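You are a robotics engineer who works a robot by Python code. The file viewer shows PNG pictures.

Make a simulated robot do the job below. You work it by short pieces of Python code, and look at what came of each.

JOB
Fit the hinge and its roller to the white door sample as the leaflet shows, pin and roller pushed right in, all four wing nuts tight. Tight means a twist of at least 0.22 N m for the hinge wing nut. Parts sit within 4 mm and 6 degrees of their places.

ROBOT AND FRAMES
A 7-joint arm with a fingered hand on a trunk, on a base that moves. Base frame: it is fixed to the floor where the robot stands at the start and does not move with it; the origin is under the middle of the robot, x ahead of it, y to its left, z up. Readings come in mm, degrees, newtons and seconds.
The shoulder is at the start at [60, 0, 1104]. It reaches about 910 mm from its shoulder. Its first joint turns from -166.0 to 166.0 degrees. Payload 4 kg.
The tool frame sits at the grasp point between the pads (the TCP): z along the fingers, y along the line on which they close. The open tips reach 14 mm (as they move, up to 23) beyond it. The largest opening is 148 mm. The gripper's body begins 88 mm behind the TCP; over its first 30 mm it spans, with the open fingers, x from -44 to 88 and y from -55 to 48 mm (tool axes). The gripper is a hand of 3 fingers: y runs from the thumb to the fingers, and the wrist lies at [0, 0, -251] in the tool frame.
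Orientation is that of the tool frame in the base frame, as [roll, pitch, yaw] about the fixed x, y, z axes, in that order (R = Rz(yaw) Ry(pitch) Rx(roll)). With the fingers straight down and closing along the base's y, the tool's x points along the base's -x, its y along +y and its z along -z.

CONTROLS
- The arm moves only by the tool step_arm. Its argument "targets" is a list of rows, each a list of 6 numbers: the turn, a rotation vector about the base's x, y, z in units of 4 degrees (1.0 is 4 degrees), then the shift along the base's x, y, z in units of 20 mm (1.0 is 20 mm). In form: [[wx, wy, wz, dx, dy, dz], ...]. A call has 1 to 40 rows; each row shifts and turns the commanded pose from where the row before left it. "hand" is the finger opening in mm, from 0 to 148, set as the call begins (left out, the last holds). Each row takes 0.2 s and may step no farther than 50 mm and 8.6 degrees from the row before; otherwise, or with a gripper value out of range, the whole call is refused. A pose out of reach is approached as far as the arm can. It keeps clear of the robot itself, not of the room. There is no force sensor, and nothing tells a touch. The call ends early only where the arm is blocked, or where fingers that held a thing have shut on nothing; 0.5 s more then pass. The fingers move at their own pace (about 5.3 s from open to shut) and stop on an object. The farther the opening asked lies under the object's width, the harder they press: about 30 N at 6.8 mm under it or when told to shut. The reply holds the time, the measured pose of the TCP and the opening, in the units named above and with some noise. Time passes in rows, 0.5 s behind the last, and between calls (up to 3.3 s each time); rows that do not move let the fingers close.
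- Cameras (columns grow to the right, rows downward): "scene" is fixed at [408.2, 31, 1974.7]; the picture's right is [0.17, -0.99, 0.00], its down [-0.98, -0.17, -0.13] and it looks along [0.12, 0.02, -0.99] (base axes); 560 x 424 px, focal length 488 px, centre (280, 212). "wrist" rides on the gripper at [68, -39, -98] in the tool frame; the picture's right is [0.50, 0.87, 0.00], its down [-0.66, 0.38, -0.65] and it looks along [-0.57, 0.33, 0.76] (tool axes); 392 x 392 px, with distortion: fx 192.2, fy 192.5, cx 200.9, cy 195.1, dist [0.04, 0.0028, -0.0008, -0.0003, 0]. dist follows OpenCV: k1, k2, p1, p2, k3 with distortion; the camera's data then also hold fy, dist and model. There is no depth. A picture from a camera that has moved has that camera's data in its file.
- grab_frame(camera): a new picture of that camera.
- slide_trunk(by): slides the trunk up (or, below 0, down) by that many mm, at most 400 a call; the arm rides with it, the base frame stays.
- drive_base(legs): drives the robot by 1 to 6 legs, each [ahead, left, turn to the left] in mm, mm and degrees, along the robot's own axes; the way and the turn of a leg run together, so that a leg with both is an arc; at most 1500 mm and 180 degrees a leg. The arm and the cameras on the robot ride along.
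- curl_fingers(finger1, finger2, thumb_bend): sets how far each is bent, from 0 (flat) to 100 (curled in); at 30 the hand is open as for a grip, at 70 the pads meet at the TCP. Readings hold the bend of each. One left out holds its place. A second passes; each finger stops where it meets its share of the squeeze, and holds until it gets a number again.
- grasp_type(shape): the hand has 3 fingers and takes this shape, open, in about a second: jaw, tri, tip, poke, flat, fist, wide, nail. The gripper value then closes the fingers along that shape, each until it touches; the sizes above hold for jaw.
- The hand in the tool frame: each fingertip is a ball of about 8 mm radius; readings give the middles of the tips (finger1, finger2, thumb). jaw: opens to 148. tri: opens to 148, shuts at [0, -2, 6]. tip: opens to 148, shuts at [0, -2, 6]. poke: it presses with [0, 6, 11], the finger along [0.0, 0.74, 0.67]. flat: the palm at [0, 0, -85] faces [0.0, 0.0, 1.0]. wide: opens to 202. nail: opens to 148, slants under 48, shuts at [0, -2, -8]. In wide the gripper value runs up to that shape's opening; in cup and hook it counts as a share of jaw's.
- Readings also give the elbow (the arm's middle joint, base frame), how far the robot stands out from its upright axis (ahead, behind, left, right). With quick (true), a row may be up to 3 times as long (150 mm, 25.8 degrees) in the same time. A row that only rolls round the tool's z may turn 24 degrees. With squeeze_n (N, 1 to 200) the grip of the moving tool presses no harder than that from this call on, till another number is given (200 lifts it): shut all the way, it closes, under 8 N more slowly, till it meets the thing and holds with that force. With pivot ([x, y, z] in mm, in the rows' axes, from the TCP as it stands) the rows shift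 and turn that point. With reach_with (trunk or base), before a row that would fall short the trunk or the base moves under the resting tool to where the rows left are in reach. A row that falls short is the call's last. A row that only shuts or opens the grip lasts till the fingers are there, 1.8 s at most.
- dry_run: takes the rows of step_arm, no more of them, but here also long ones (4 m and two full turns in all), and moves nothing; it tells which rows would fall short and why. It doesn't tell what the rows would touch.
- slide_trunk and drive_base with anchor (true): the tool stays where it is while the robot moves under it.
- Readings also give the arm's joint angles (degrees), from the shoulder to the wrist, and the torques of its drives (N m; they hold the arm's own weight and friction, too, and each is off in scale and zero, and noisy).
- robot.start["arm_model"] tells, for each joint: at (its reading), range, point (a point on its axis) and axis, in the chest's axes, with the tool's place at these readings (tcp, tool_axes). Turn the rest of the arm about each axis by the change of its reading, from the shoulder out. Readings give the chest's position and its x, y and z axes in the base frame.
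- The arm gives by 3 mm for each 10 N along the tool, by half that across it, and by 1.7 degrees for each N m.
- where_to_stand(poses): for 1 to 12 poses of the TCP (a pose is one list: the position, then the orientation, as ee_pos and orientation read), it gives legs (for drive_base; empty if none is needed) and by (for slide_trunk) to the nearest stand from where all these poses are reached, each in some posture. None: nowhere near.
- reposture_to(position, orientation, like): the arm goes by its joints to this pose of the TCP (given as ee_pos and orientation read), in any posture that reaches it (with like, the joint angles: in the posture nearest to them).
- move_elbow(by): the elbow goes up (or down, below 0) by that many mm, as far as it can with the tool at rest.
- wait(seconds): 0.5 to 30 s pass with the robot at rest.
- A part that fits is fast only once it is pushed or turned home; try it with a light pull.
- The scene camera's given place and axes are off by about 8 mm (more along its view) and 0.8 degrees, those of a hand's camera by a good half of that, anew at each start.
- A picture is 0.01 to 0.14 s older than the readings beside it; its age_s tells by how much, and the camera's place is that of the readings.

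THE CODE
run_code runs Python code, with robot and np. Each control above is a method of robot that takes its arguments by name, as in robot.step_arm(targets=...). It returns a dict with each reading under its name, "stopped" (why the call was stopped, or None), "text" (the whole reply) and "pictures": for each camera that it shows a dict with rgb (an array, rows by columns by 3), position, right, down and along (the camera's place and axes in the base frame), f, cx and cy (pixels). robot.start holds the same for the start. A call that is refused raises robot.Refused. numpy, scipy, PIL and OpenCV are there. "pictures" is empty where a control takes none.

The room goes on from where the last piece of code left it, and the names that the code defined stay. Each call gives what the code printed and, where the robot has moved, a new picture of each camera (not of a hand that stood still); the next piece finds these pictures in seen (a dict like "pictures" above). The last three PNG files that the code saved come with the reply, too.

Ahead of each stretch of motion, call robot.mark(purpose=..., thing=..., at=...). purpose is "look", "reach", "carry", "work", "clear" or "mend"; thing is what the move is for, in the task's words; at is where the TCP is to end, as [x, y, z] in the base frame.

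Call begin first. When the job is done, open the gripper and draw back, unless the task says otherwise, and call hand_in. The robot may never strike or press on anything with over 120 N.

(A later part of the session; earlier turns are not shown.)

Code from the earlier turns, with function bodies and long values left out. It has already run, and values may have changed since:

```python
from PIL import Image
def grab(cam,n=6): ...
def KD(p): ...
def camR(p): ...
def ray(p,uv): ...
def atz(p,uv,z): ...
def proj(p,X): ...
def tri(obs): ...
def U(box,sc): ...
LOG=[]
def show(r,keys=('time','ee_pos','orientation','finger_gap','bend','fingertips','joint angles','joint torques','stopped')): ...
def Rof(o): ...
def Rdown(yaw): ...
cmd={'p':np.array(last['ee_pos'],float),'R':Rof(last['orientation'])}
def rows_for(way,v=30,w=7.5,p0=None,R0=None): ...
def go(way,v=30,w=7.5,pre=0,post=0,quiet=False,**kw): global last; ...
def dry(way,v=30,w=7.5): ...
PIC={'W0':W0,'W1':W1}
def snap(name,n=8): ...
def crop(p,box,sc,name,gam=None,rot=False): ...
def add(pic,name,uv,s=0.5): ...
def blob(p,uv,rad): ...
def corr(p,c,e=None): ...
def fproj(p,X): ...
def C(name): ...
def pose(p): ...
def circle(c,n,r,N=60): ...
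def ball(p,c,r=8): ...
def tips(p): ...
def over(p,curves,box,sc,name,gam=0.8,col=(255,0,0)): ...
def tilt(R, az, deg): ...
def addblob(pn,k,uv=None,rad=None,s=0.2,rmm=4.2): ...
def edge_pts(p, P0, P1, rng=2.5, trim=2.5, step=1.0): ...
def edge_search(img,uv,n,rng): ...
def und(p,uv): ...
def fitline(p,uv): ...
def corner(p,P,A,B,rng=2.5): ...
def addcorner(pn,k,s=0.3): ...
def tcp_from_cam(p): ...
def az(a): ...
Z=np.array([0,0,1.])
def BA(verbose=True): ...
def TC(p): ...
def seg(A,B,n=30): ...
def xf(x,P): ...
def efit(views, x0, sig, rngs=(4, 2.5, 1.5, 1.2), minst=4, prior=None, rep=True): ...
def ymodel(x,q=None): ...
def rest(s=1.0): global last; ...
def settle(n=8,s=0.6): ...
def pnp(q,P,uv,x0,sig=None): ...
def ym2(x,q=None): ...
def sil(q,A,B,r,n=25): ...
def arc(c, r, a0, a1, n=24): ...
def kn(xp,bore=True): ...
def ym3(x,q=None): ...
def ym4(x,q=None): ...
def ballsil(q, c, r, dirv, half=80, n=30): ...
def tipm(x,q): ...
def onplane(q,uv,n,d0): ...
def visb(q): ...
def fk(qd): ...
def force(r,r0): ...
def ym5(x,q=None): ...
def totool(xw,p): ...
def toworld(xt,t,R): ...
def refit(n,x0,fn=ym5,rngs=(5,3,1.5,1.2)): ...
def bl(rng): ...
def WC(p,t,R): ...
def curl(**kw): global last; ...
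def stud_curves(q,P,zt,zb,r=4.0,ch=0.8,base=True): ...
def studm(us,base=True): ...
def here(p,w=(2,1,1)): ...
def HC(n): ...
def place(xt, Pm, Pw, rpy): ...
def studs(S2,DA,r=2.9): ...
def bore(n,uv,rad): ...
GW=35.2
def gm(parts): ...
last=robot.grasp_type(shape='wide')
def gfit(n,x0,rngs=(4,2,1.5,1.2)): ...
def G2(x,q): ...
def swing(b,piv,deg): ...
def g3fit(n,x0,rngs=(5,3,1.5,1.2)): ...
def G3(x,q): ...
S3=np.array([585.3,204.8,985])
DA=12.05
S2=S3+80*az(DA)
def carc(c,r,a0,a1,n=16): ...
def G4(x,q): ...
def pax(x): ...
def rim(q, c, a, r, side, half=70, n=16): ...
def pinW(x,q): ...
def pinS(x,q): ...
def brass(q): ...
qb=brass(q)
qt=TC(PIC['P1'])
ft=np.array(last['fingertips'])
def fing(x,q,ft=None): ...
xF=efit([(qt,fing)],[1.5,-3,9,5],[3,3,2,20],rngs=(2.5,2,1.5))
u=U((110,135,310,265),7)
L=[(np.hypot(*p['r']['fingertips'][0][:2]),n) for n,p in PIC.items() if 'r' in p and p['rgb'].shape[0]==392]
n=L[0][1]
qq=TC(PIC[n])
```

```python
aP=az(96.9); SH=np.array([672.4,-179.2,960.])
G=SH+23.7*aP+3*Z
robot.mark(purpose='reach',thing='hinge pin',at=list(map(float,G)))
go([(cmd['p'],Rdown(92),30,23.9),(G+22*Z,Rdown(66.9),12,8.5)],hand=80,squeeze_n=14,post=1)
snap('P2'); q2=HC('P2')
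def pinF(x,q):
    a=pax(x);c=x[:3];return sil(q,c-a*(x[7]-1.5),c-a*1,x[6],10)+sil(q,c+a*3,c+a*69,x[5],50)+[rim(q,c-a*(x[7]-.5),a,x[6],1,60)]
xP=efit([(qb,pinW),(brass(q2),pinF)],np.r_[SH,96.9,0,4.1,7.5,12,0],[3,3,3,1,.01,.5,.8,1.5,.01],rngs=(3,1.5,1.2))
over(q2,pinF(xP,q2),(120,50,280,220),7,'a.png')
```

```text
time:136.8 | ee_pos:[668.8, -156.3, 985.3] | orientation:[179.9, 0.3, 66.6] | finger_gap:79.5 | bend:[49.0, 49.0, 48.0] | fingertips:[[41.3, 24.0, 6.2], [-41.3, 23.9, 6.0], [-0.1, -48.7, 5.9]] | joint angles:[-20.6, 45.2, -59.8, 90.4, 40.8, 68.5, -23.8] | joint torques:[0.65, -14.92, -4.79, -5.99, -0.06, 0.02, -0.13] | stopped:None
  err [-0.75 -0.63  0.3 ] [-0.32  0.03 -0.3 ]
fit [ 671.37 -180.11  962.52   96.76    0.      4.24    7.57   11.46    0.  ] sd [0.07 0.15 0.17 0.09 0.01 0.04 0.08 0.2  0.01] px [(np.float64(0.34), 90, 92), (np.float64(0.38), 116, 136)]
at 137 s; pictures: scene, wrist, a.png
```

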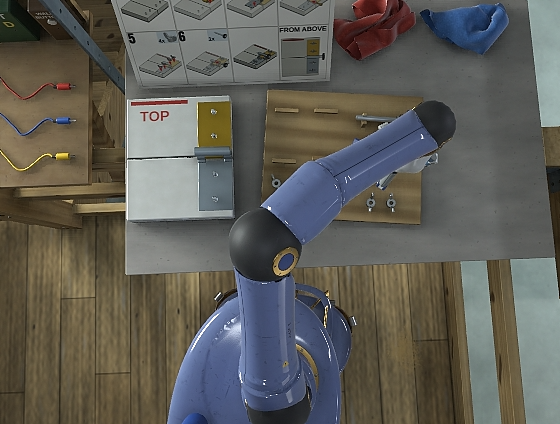

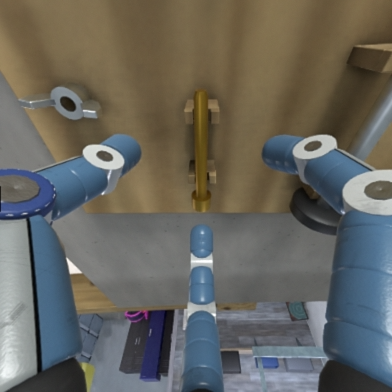

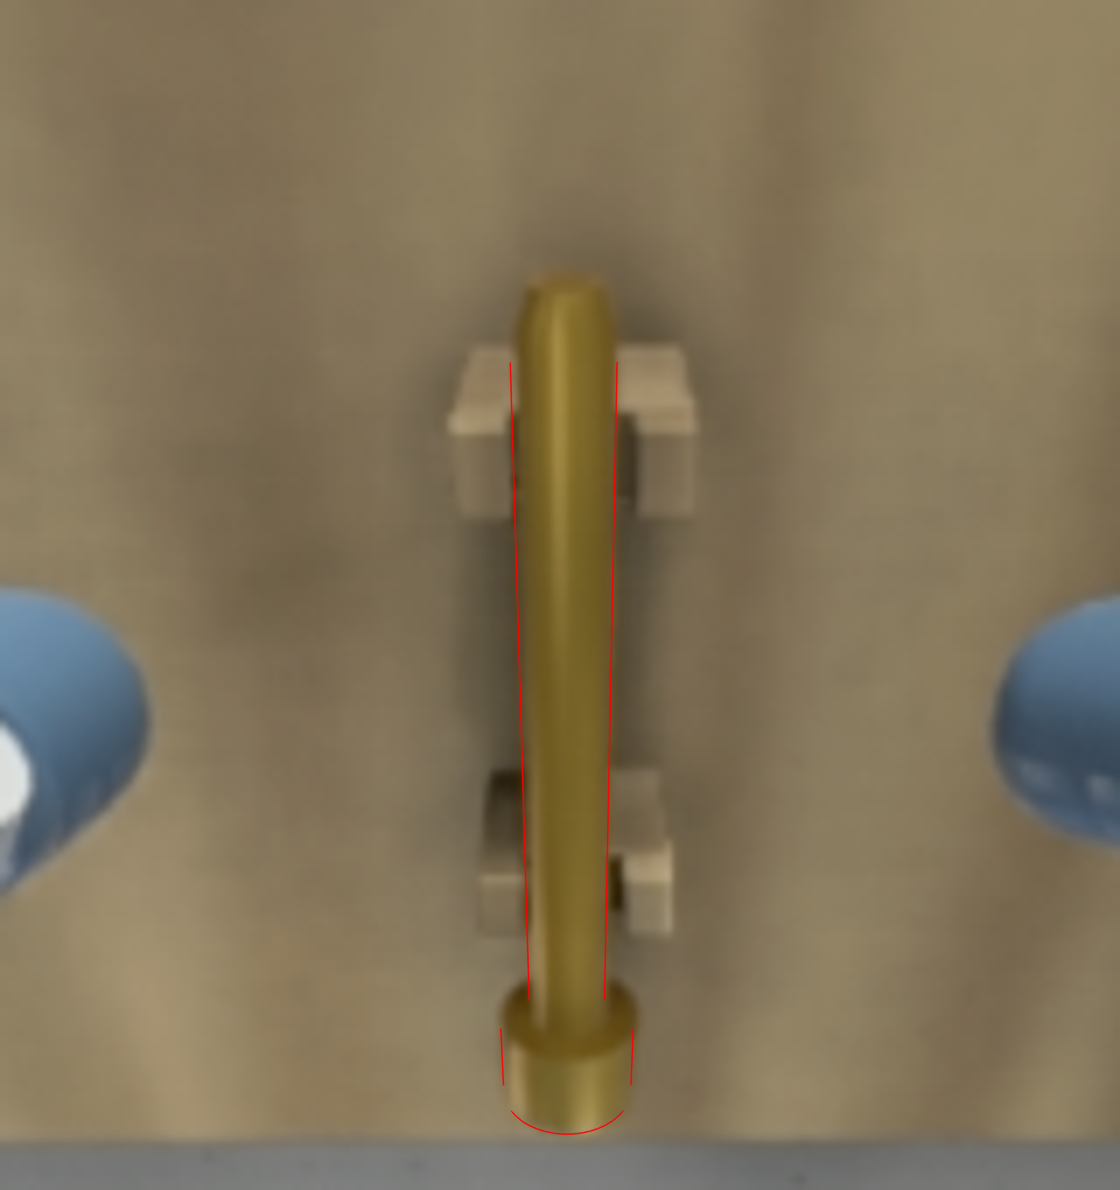

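```python
SH=np.array([671.5,-179.9,962.]);G=SH+23.7*aP+2.5*Z+[0.3,0.4,0]
go([(G+4*Z,None,9),(G,None,4)]); snap('P3'); r0=last
curl(finger1=73,thumb_bend=68.5,finger2=51)
snap('P4');print(force(last,r0))
q3=HC('P3');q4=HC('P4')
over(q3,pinF(xP,q3),(120,60,280,250),6,'a.png');over(q4,pinF(xP,q4),(120,60,280,250),6,'b.png')
```

```text
time:137.8 | ee_pos:[669.3, -157.6, 965.9] | orientation:[180.0, 0.3, 66.7] | finger_gap:79.5 | bend:[49.0, 49.0, 48.0] | fingertips:[[41.3, 24.0, 6.2], [-41.3, 23.9, 6.0], [-0.1, -48.7, 5.9]] | joint angles:[-19.7, 46.4, -58.2, 91.7, 41.9, 66.1, -24.9] | joint torques:[0.22, -15.33, -5.18, -5.79, -0.11, 0.04, -0.06] | stopped:None
  err [ 0.35 -1.63  1.4 ] [-0.28  0.12 -0.2 ]
time:139.1 | ee_pos:[669.2, -157.5, 966.4] | orientation:[-180.0, 0.4, 66.7] | finger_gap:27.1 | bend:[58.0, 51.0, 66.0] | fingertips:[[24.3, 13.4, 9.2], [-38.7, 22.6, 6.5], [0.0, -19.7, 8.2]] | joint angles:[-19.8, 46.4, -58.2, 91.7, 41.9, 66.1, -24.9] | joint torques:[0.39, -14.51, -4.88, -6.18, -0.03, 0.02, -0.07] | stopped:None
[-0.3 -0.1  0.8]
at 139 s; pictures: scene, wrist, a.png, b.png
```

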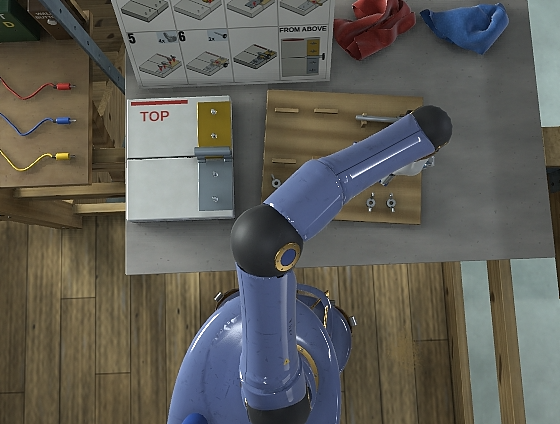

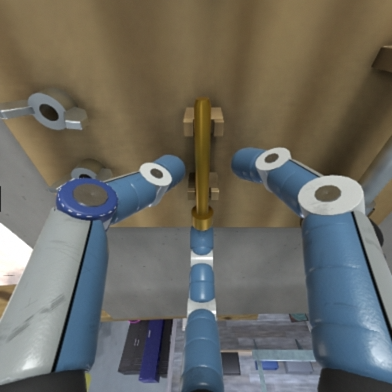

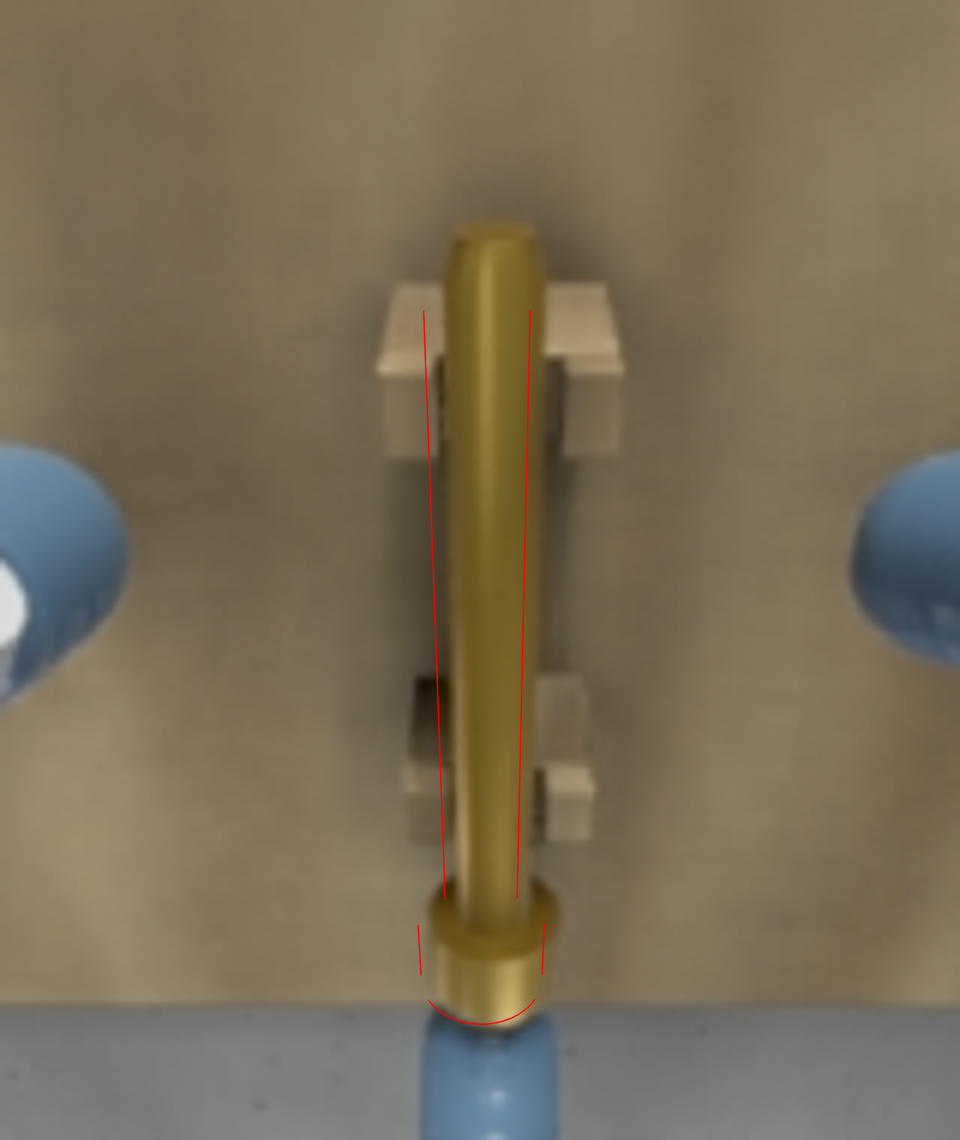

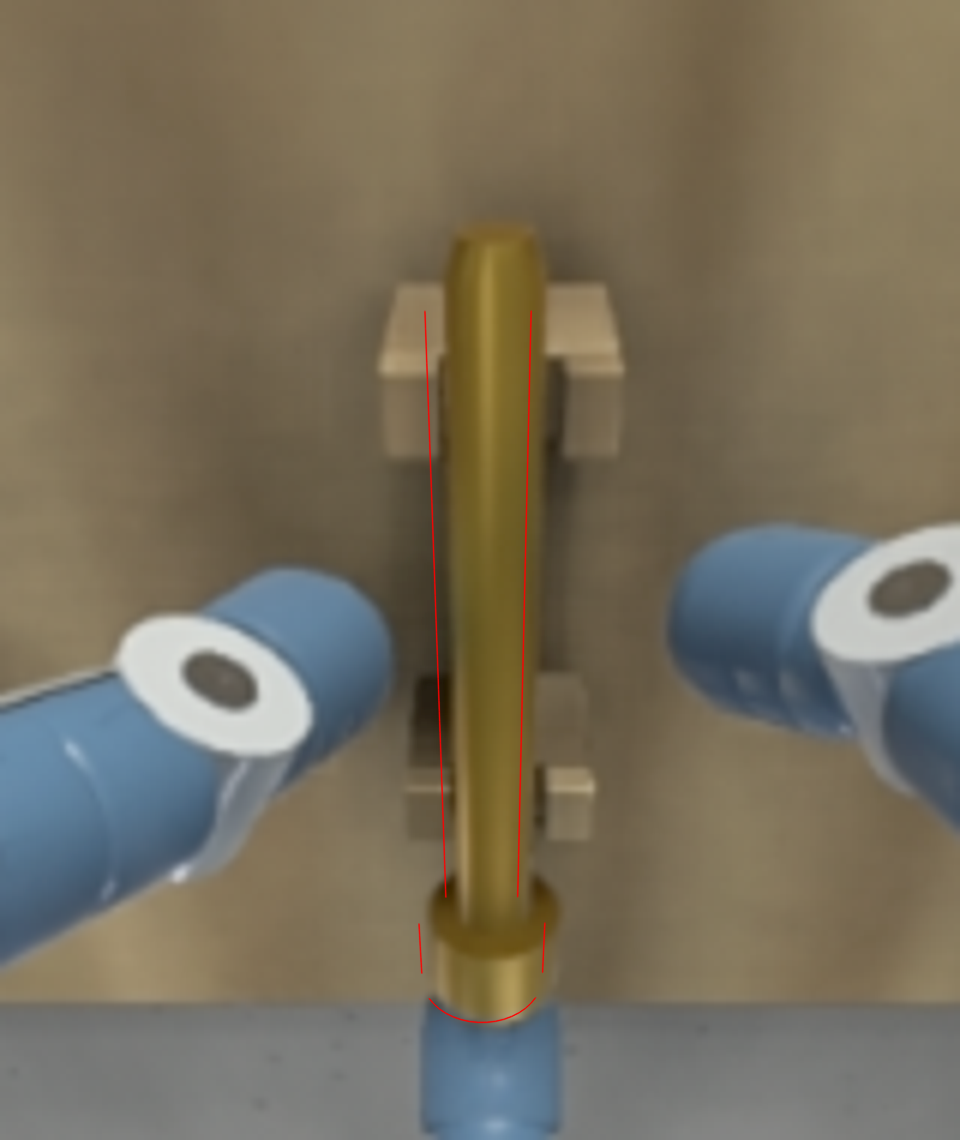

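```python
settle(3,0.7)
snap('P4');print(force(last,r0));q4=HC('P4');over(q4,pinF(xP,q4),(120,60,280,250),6,'b.png')
```

```text
time:139.8 | ee_pos:[669.2, -157.4, 966.4] | finger_gap:7.1 | bend:[67.0, 51.0, 68.0] | fingertips:[[12.0, 7.1, 6.7], [-38.7, 22.6, 6.5], [0.1, -11.8, 6.0]]
time:140.5 | ee_pos:[669.3, -157.4, 966.2] | finger_gap:5.5 | bend:[69.0, 51.0, 67.0] | fingertips:[[8.8, 5.7, 6.3], [-38.7, 22.6, 6.5], [0.1, -11.8, 6.0]]
time:141.2 | ee_pos:[669.3, -157.4, 966.2] | finger_gap:5.5 | bend:[69.0, 51.0, 67.0] | fingertips:[[9.2, 7.0, 6.2], [-38.7, 22.6, 6.5], [0.1, -11.8, 6.0]]
[0.2 0.2 0.4]
at 141 s; pictures: scene, wrist, b.png
```

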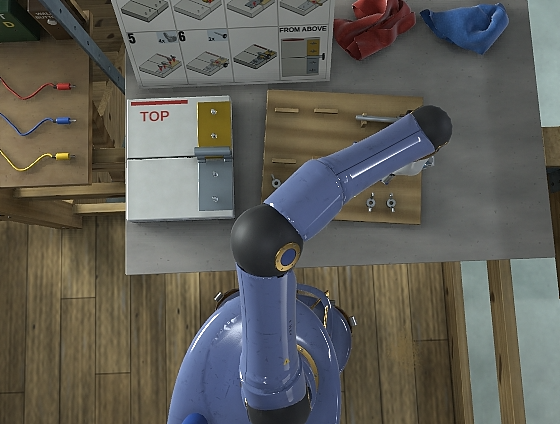

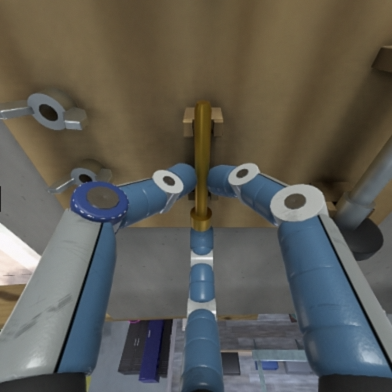

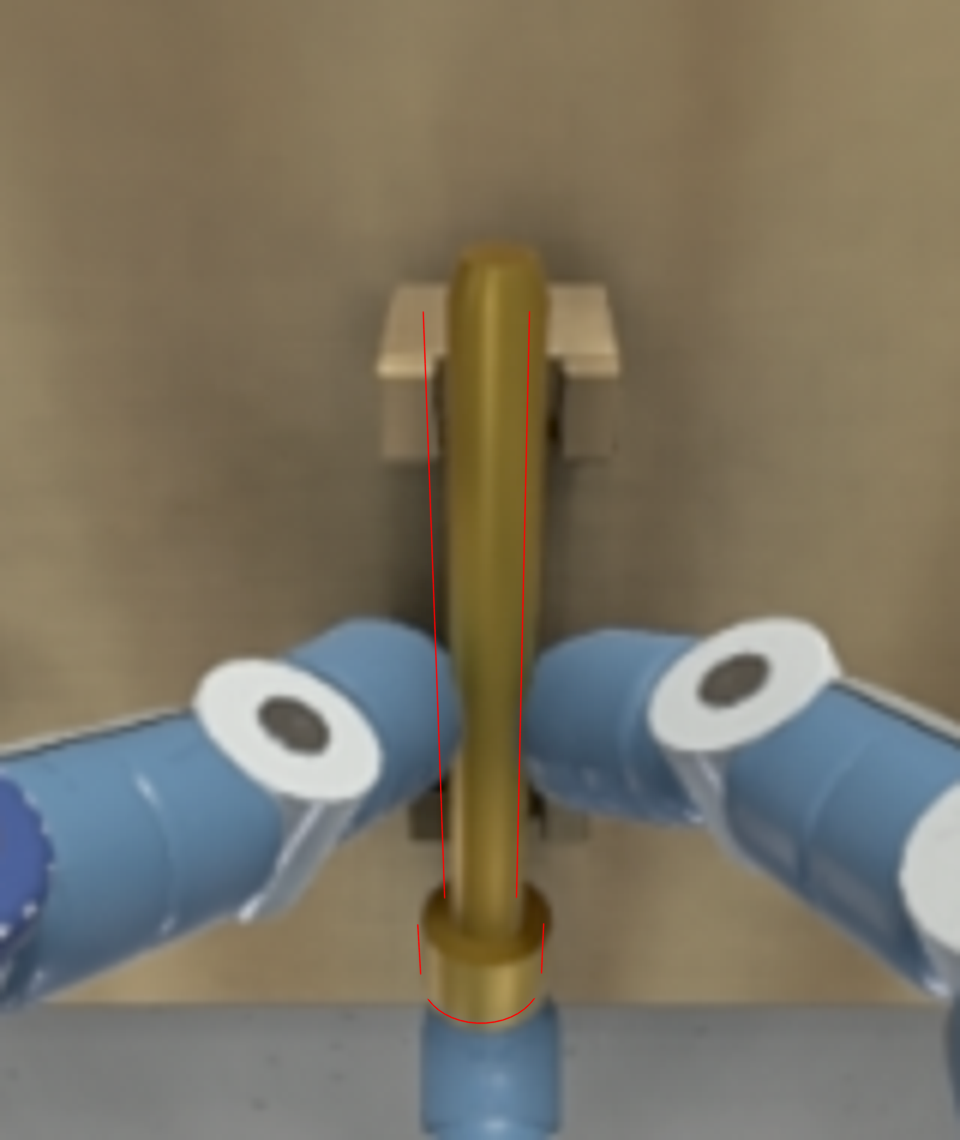

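```python
def pinT(x,q):
    a=pax(x);c=x[:3];return sil(q,c-a*(x[7]-1.5),c-a*1,x[6],10)+sil(q,c+a*42,c+a*67,x[5],40)+[rim(q,c-a*(x[7]-.5),a,x[6],1,60),rim(q,c+a*x[8],a,3,-1,50,8)]
def pinfit(n,x0,sig=(2,2,.01,2,.01,.3,.3,.01,2)):
    q=TC(PIC[n]);x=efit([(brass(q),pinT)],x0,sig,rngs=(3,1.5,1.2));e=az(-30);s=az(60);t=x[:3]+pax(x)*x[8]
    print(n,'shoulder e,s',round(x[:3]@e,2),round(x[:3]@s,2),'tip',round(t@e,2),round(t@s,2));over(q,pinT(x,q),(120,60,280,250),6,'b.png');return x
xp3=pinfit('P3',np.r_[-23*az(-30)+3.5*Z,-30,0,4.1,7.5,12,73])
xp4=pinfit('P4',xp3)
curl(finger1=75,thumb_bend=69.5,finger2=53.2); snap('P5'); xp5=pinfit('P5',xp4); print(force(last,r0))
```

```text
fit [-21.36  13.44   3.5  -30.73   0.     4.43   6.55  12.    76.44] sd [0.25 0.19 0.01 0.11 0.01 0.04 0.14 0.01 0.31] px [(np.float64(0.31), 123, 124)]
P3 shoulder e,s -25.22 0.96 tip 51.21 -0.01
fit [-21.72  12.68   3.5  -29.53  -0.     4.95   6.31  12.    74.8 ] sd [0.24 0.17 0.01 0.12 0.01 0.04 0.13 0.01 0.29] px [(np.float64(0.34), 118, 124)]
P4 shoulder e,s -25.15 0.12 tip 49.64 0.73
time:142.1 | ee_pos:[669.2, -157.5, 966.3] | orientation:[-180.0, 0.4, 66.7] | finger_gap:4.4 | bend:[69.0, 52.0, 69.0] | fingertips:[[9.2, 6.8, 4.7], [-36.3, 20.0, 5.8], [-0.1, -10.8, 6.1]] | joint angles:[-19.8, 46.4, -58.2, 91.7, 41.9, 66.1, -24.9] | joint torques:[0.39, -14.7, -5.17, -6.04, -0.05, -0.01, -0.06] | stopped:None
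fit [-21.18  12.41   3.5  -28.2   -0.     4.4    6.3   12.    74.89] sd [0.24 0.16 0.01 0.13 0.01 0.06 0.13 0.01 0.28] px [(np.float64(0.5), 110, 124)]
P5 shoulder e,s -24.55 0.16 tip 50.31 2.5
[-0.3  0.   0.5]
at 142 s; pictures: scene, wrist, b.png
```

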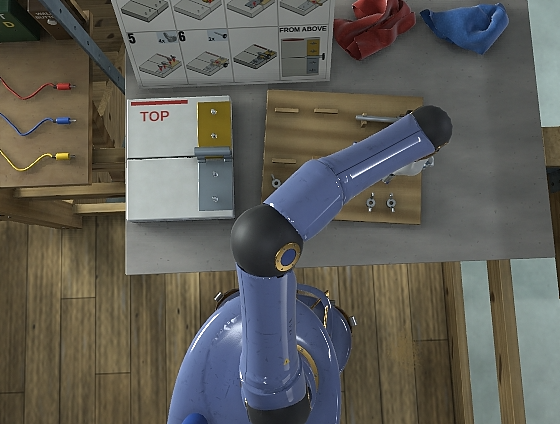

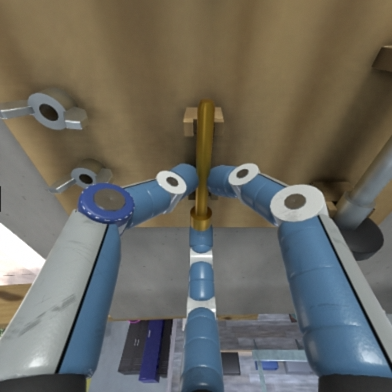

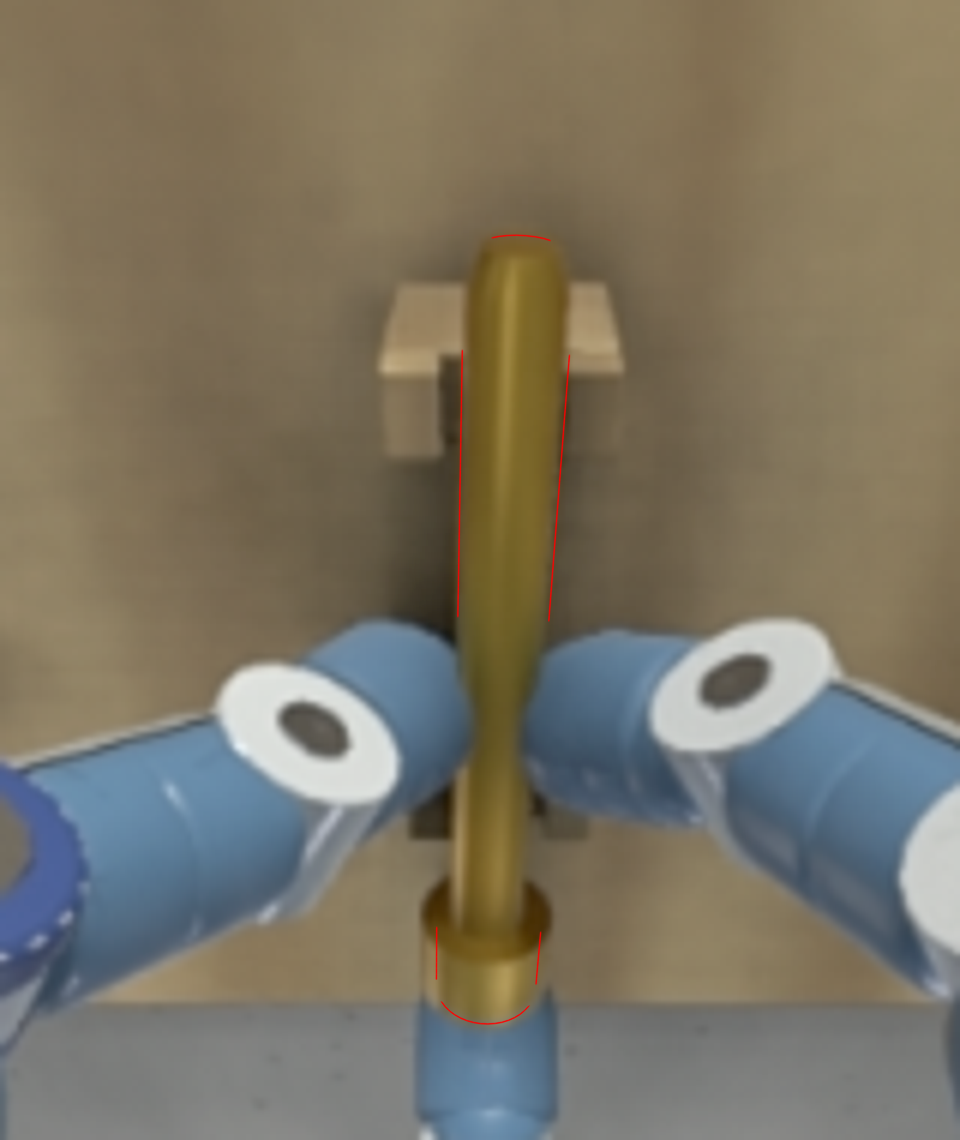

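```python
AX=S3+40*az(DA); AX[2]=980.3; vH=az(DA+90); uH=az(DA)
robot.mark(purpose='carry',thing='hinge pin',at=list(map(float,AX-(35+56)*vH+3.5*Z)))
go([(cmd['p']+14*Z,None,4)]); snap('P6'); xp6=pinfit('P6',xp5); print(force(last,r0))
a=np.hstack([np.array(Image.fromarray(PIC[n]['rgb']).crop((165,90,240,245)).resize((450,930),Image.BICUBIC)) for n in ('P3','P5','P6')]);Image.fromarray(a).save('a.png')
```

```text
time:143.2 | ee_pos:[669.4, -157.1, 980.1] | orientation:[179.9, 0.4, 66.7] | finger_gap:4.4 | bend:[69.0, 52.0, 69.0] | fingertips:[[9.2, 6.8, 4.7], [-36.3, 20.0, 5.8], [-0.1, -10.8, 6.1]] | joint angles:[-20.1, 45.2, -58.9, 90.8, 40.7, 67.7, -24.1] | joint torques:[0.28, -14.6, -5.23, -6.88, -0.05, 0.1, -0.02] | stopped:None
  err [ 0.45 -1.13  1.6 ] [-0.41  0.07 -0.2 ]
fit [-20.01  11.15   3.5  -27.47  -0.     3.96   7.37  12.    73.41] sd [0.22 0.15 0.01 0.1  0.01 0.03 0.12 0.01 0.26] px [(np.float64(0.19), 124, 124)]
P6 shoulder e,s -22.9 -0.35 tip 50.44 2.89
[-0.1 -0.3 -0.9]
at 143 s; pictures: scene, wrist, b.png, a.png
```

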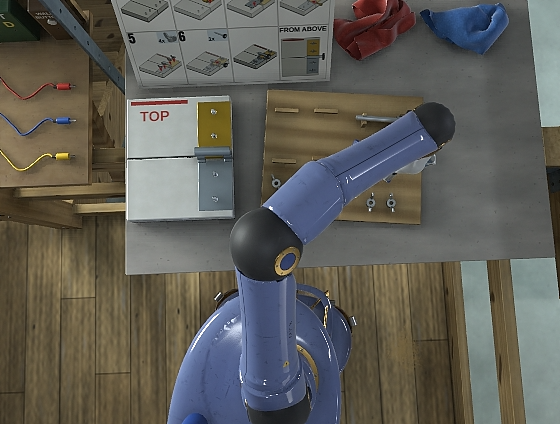

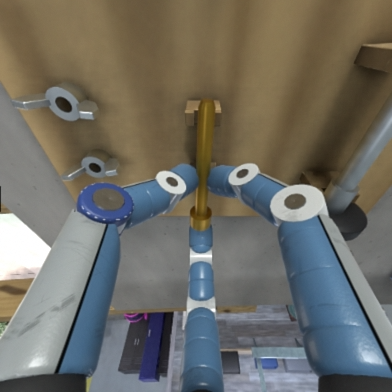

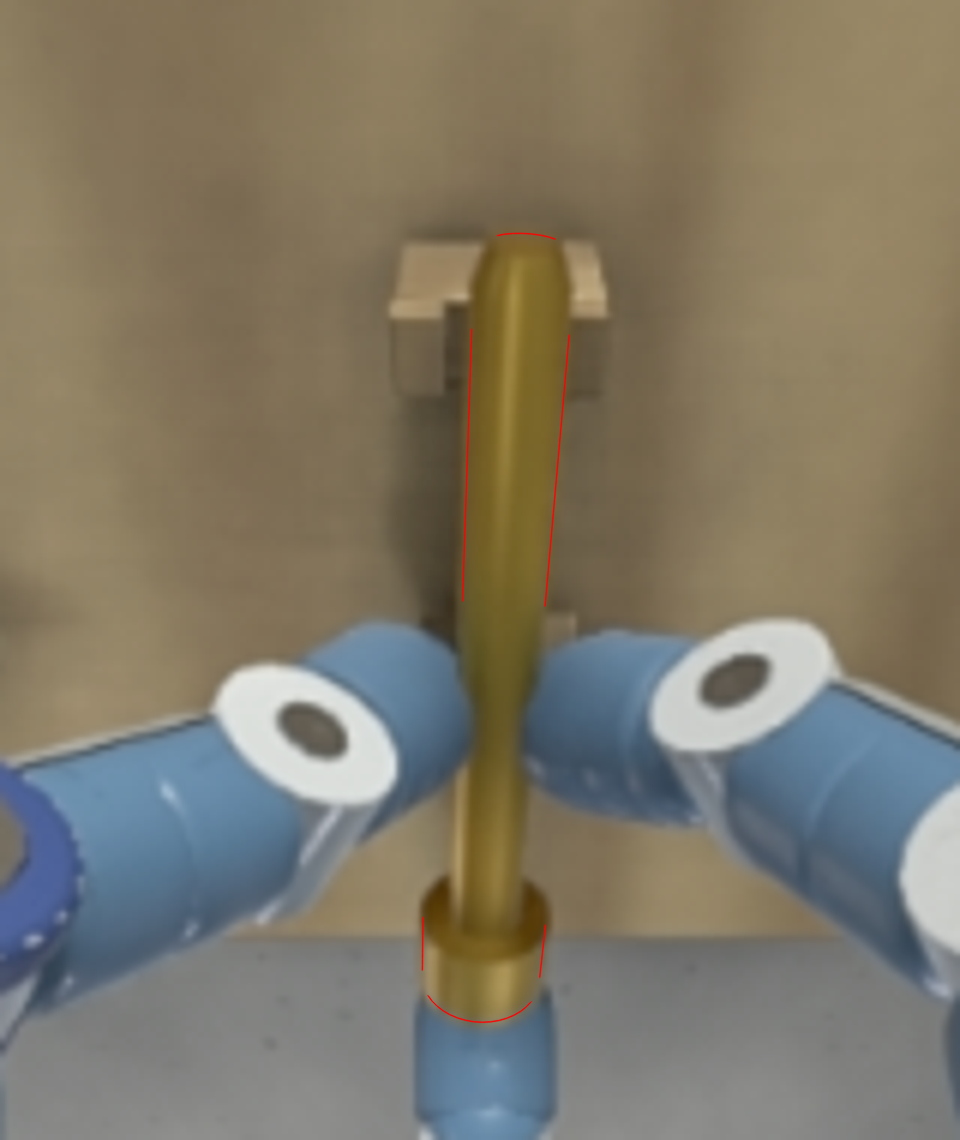

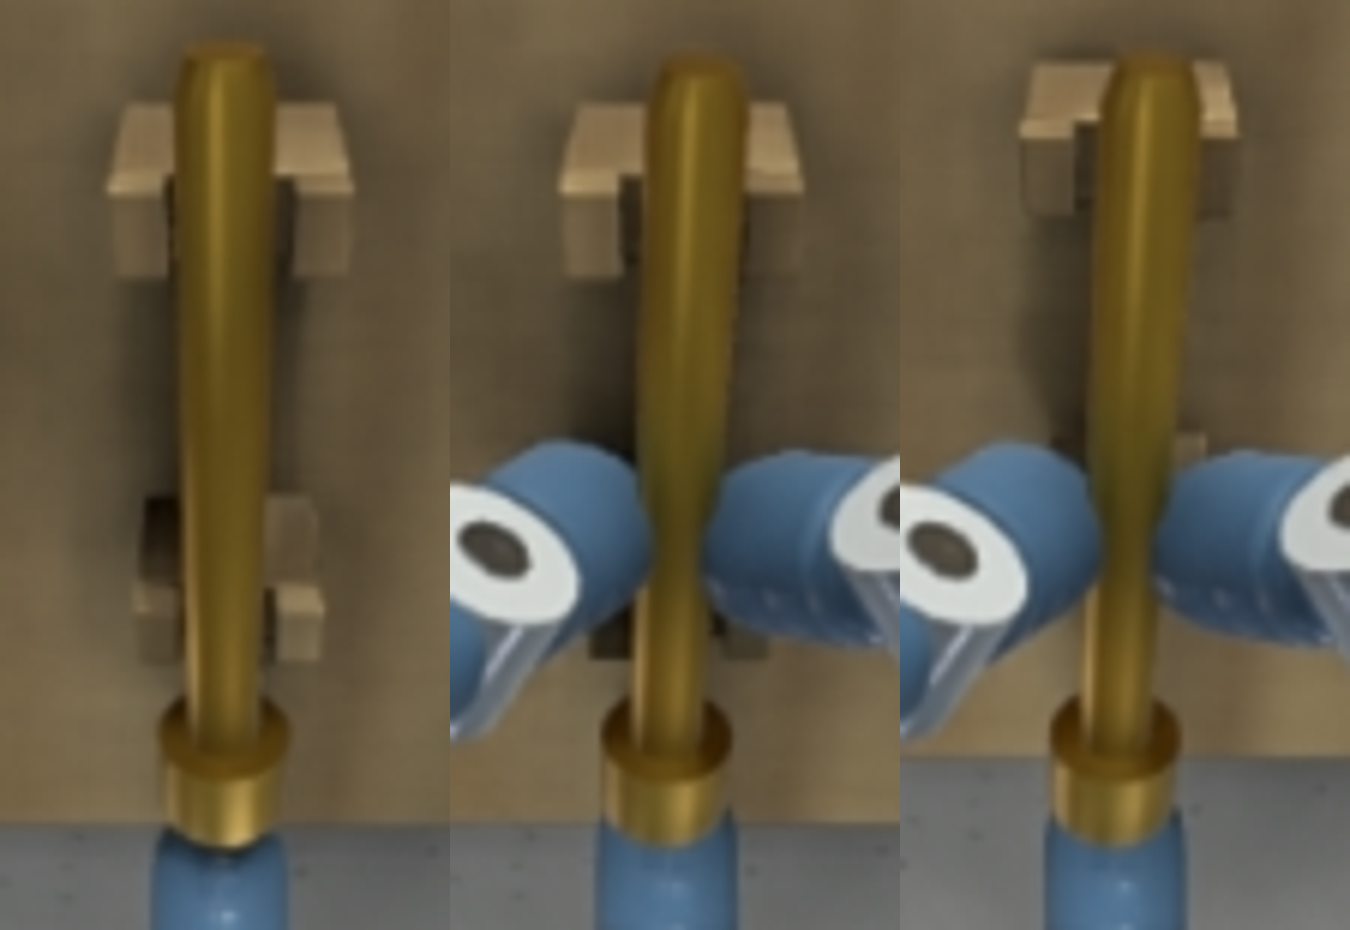

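```python
def pinplace(xp,d,du=0,dz=0):
    R=Rdown(DA+90+xp[3]); tip=xp[:3]+pax(xp)*xp[8]
    return AX-(35+d)*vH+du*uH+dz*Z-R@tip,R
T,R=pinplace(xp6,14); print(T,R@pax(xp6),vH)
T[2]-=1.0   # the hand stands about 1 mm over its command
go([(cmd['p']+25*aP+8*Z,None,14),(T-25*vH+4*Z,R,35),(T,R,13)],post=1)
snap('P7'); xp7=pinfit('P7',xp6); q=HC('P7')
def hinge(x,q): # x: axis point, azimuth, tube height
    v=az(x[3]+90);c=x[:3];t=c+x[4]*Z
    return sil(q,t-33*v,t+33*v,x[5],40)+[rim(q,t-35*v,v,x[5],1,70,20)]
over(q,studs(S2,DA)+hinge(np.r_[AX,DA,28.7,10],q)+[circle(AX-35*vH,vH,4.7),circle(AX-35*vH,vH,9.3)],(0,0,392,250),4,'a.png')
```

```text
[644.55 115.69 983.8 ] [-0.21  0.98  0.  ] [-0.21  0.98  0.  ]
time:145.9 | ee_pos:[642.4, 115.2, 984.4] | orientation:[-180.0, 0.1, 74.5] | finger_gap:4.4 | bend:[69.0, 52.0, 69.0] | fingertips:[[9.2, 6.8, 4.7], [-36.3, 20.0, 5.8], [-0.1, -10.8, 6.1]] | joint angles:[-58.0, 40.5, -62.0, 99.8, 39.3, 64.5, -1.1] | joint torques:[0.65, -13.42, -4.48, -6.66, 0.08, 0.09, -0.11] | stopped:None
  err [-2.15 -0.49  1.6 ] [-0.1   0.03 -0.08]
fit [-19.96  11.22   3.5  -27.37  -0.     4.22   7.37  12.    73.22] sd [0.22 0.13 0.01 0.09 0.01 0.04 0.11 0.01 0.25] px [(np.float64(0.34), 123, 124)]
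P7 shoulder e,s -22.9 -0.26 tip 50.24 3.09
at 146 s; pictures: scene, wrist, b.png, a.png
```

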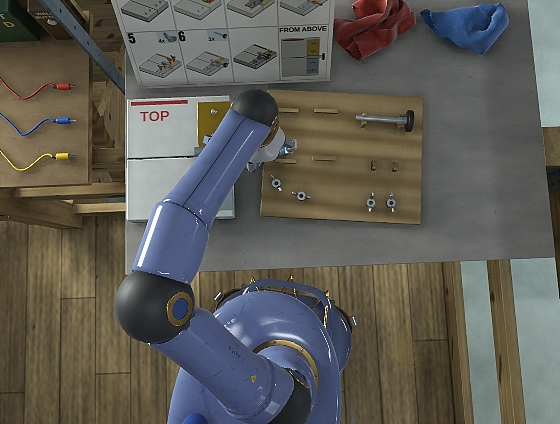

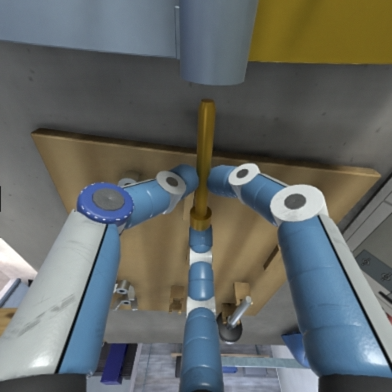

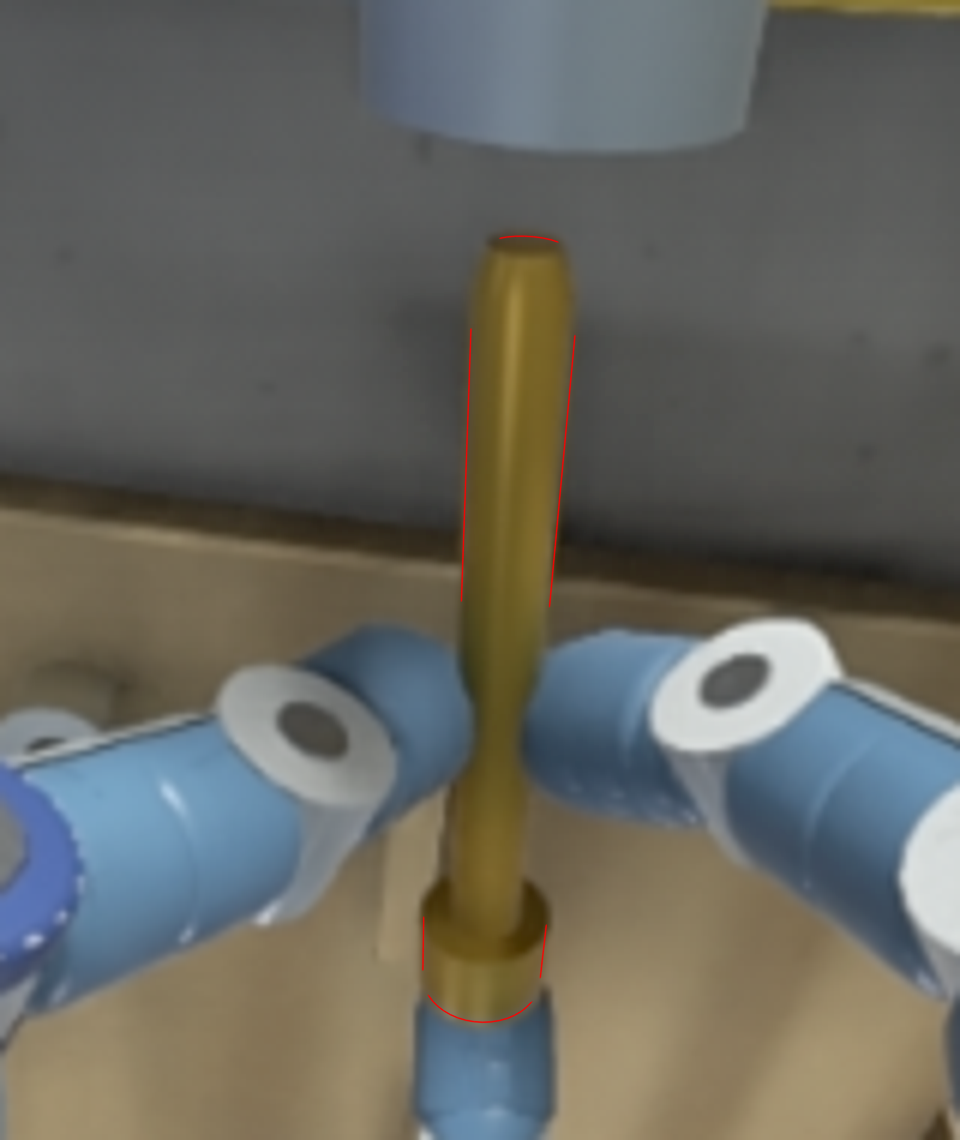

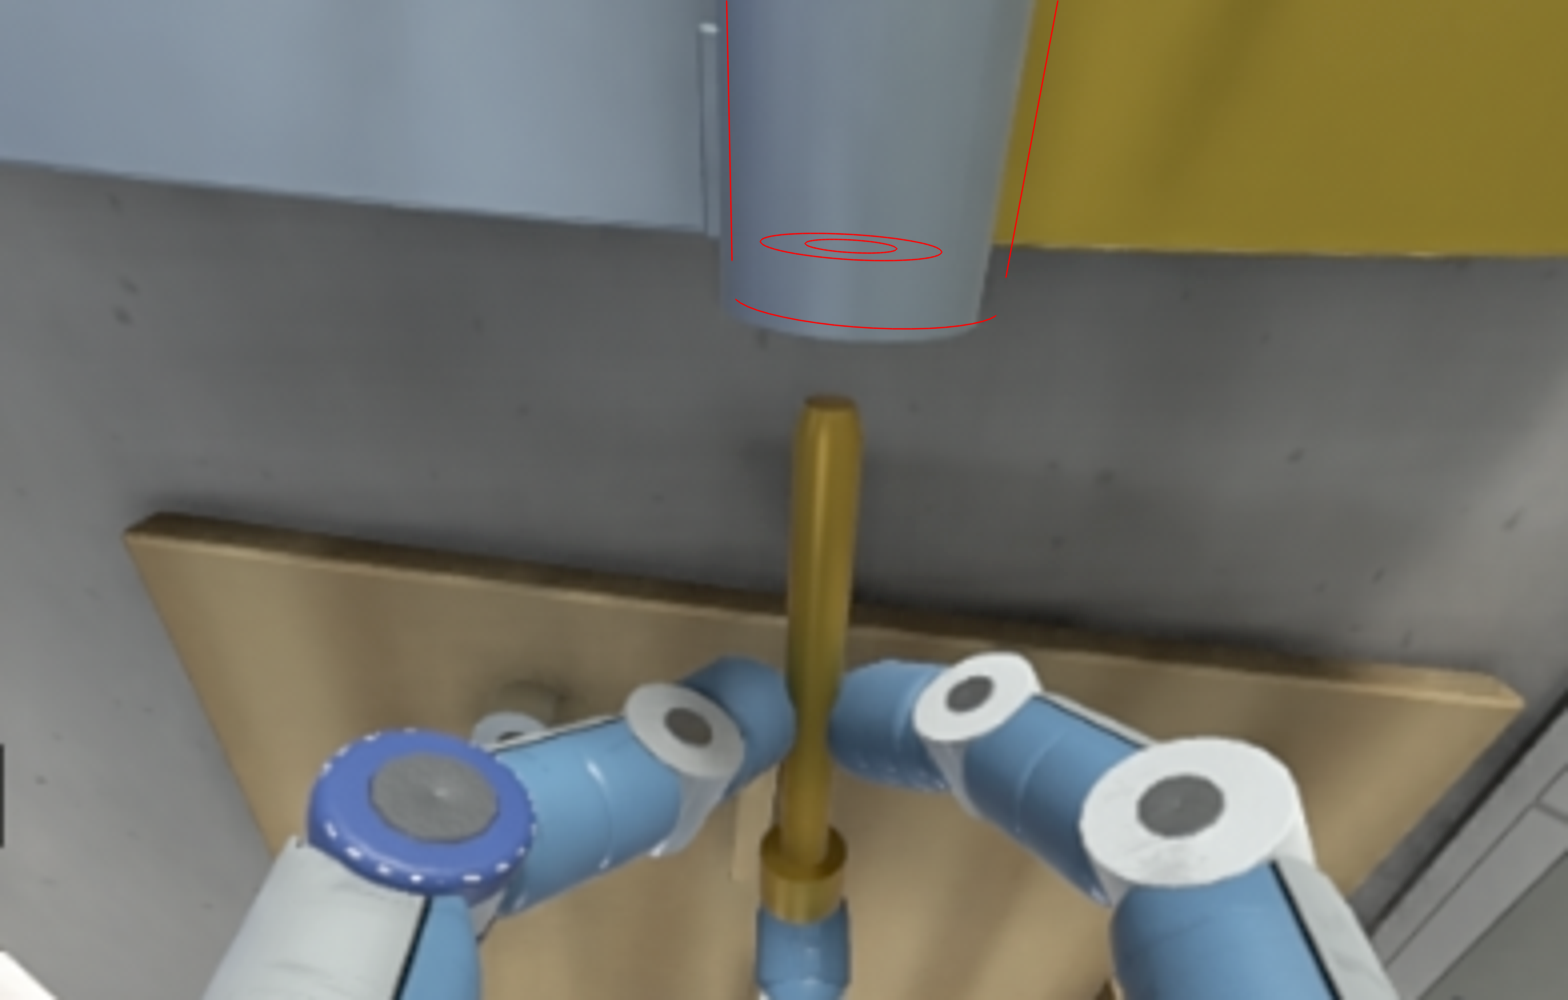

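```python
xh=efit([(q,hinge)],np.r_[AX-1.2*uH,DA,28.7,9.6],[3,3,.01,2,.01,1],rngs=(4,2,1.2))
t_,R_=here(PIC['P7']);tipw=t_+R_@(xp7[:3]+pax(xp7)*xp7[8]);d=R_@pax(xp7)
mouth=xh[:3]-35*az(xh[3]+90);print('tip rel mouth u,v,z',(tipw-mouth)@uH,(tipw-mouth)@vH,(tipw-mouth)[2],'pin az',np.degrees(np.arctan2(d[1],d[0])),d[2],t_-cmd['p'])
q6=TC(PIC['W66']);u=U((30,10,330,270),5)
def G5(x,q):
    L=[seg([-50,-GW+2,0],[-50,GW-2,0],30),seg([-48,GW,-1.2],[44,GW,-1.2],50),seg([-48,-GW,0],[-18,-GW,0],25),seg([30,-GW,0],[48,-GW,0],12),arc([x[6],35,x[7]],x[8],0,350),arc([x[9],35,x[10]],x[11],0,350)]
    return [xf(x,k) for k in L]
x0=totool(np.r_[S3[:2]-27*az(DA)[:2],971,0,0,DA],PIC['W66'])
x=efit([(q6,G5)],np.r_[x0,66,38,6.2,66,9.3,4.7],[5]*6+[.5,2,1,2,2,1],rngs=(4,2,1.5,1.2))
over(q6,G5(x,q6),(30,10,330,270),5,'a.png');print(toworld(x[:6],*tcp_from_cam(PIC['W66'])))
t6,R6=tcp_from_cam(PIC['W66']);print('bore',t6+R6@xf(x,[x[9],35,x[10]]),'tube',t6+R6@xf(x,[x[6],35,x[7]]),AX+35*vH)
over(q,hinge(xh,q),(120,0,300,130),7,'b.png')
```

```text
fit [623.76 212.18 980.3   11.54  28.7    9.67] sd [0.1  0.03 0.01 0.22 0.01 0.02] px [(np.float64(0.1), 37, 100)]
tip rel mouth u,v,z 0.23030790088684705 -14.005206774068833 0.24947953419575697 pin az 101.86151506770636 -0.0004990089328056237 [-1.06 -0.86  1.28]
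fit [ -3.6  -53.47  24.62 179.3    6.85  87.88  68.99  34.83   6.56  68.89   3.41   5.3 ] sd [0.1  0.21 0.24 0.19 0.22 0.09 0.28 0.46 0.07 0.32 0.35 0.13] px [(np.float64(0.11), 163, 165)]
[559.1  196.51 971.11  -0.04   0.06  11.62]
bore [619.53 244.67 974.42] tube [ 619.66  244.72 1005.84] [617.11 247.38 980.3 ]
at 146 s; pictures: a.png, b.png
```

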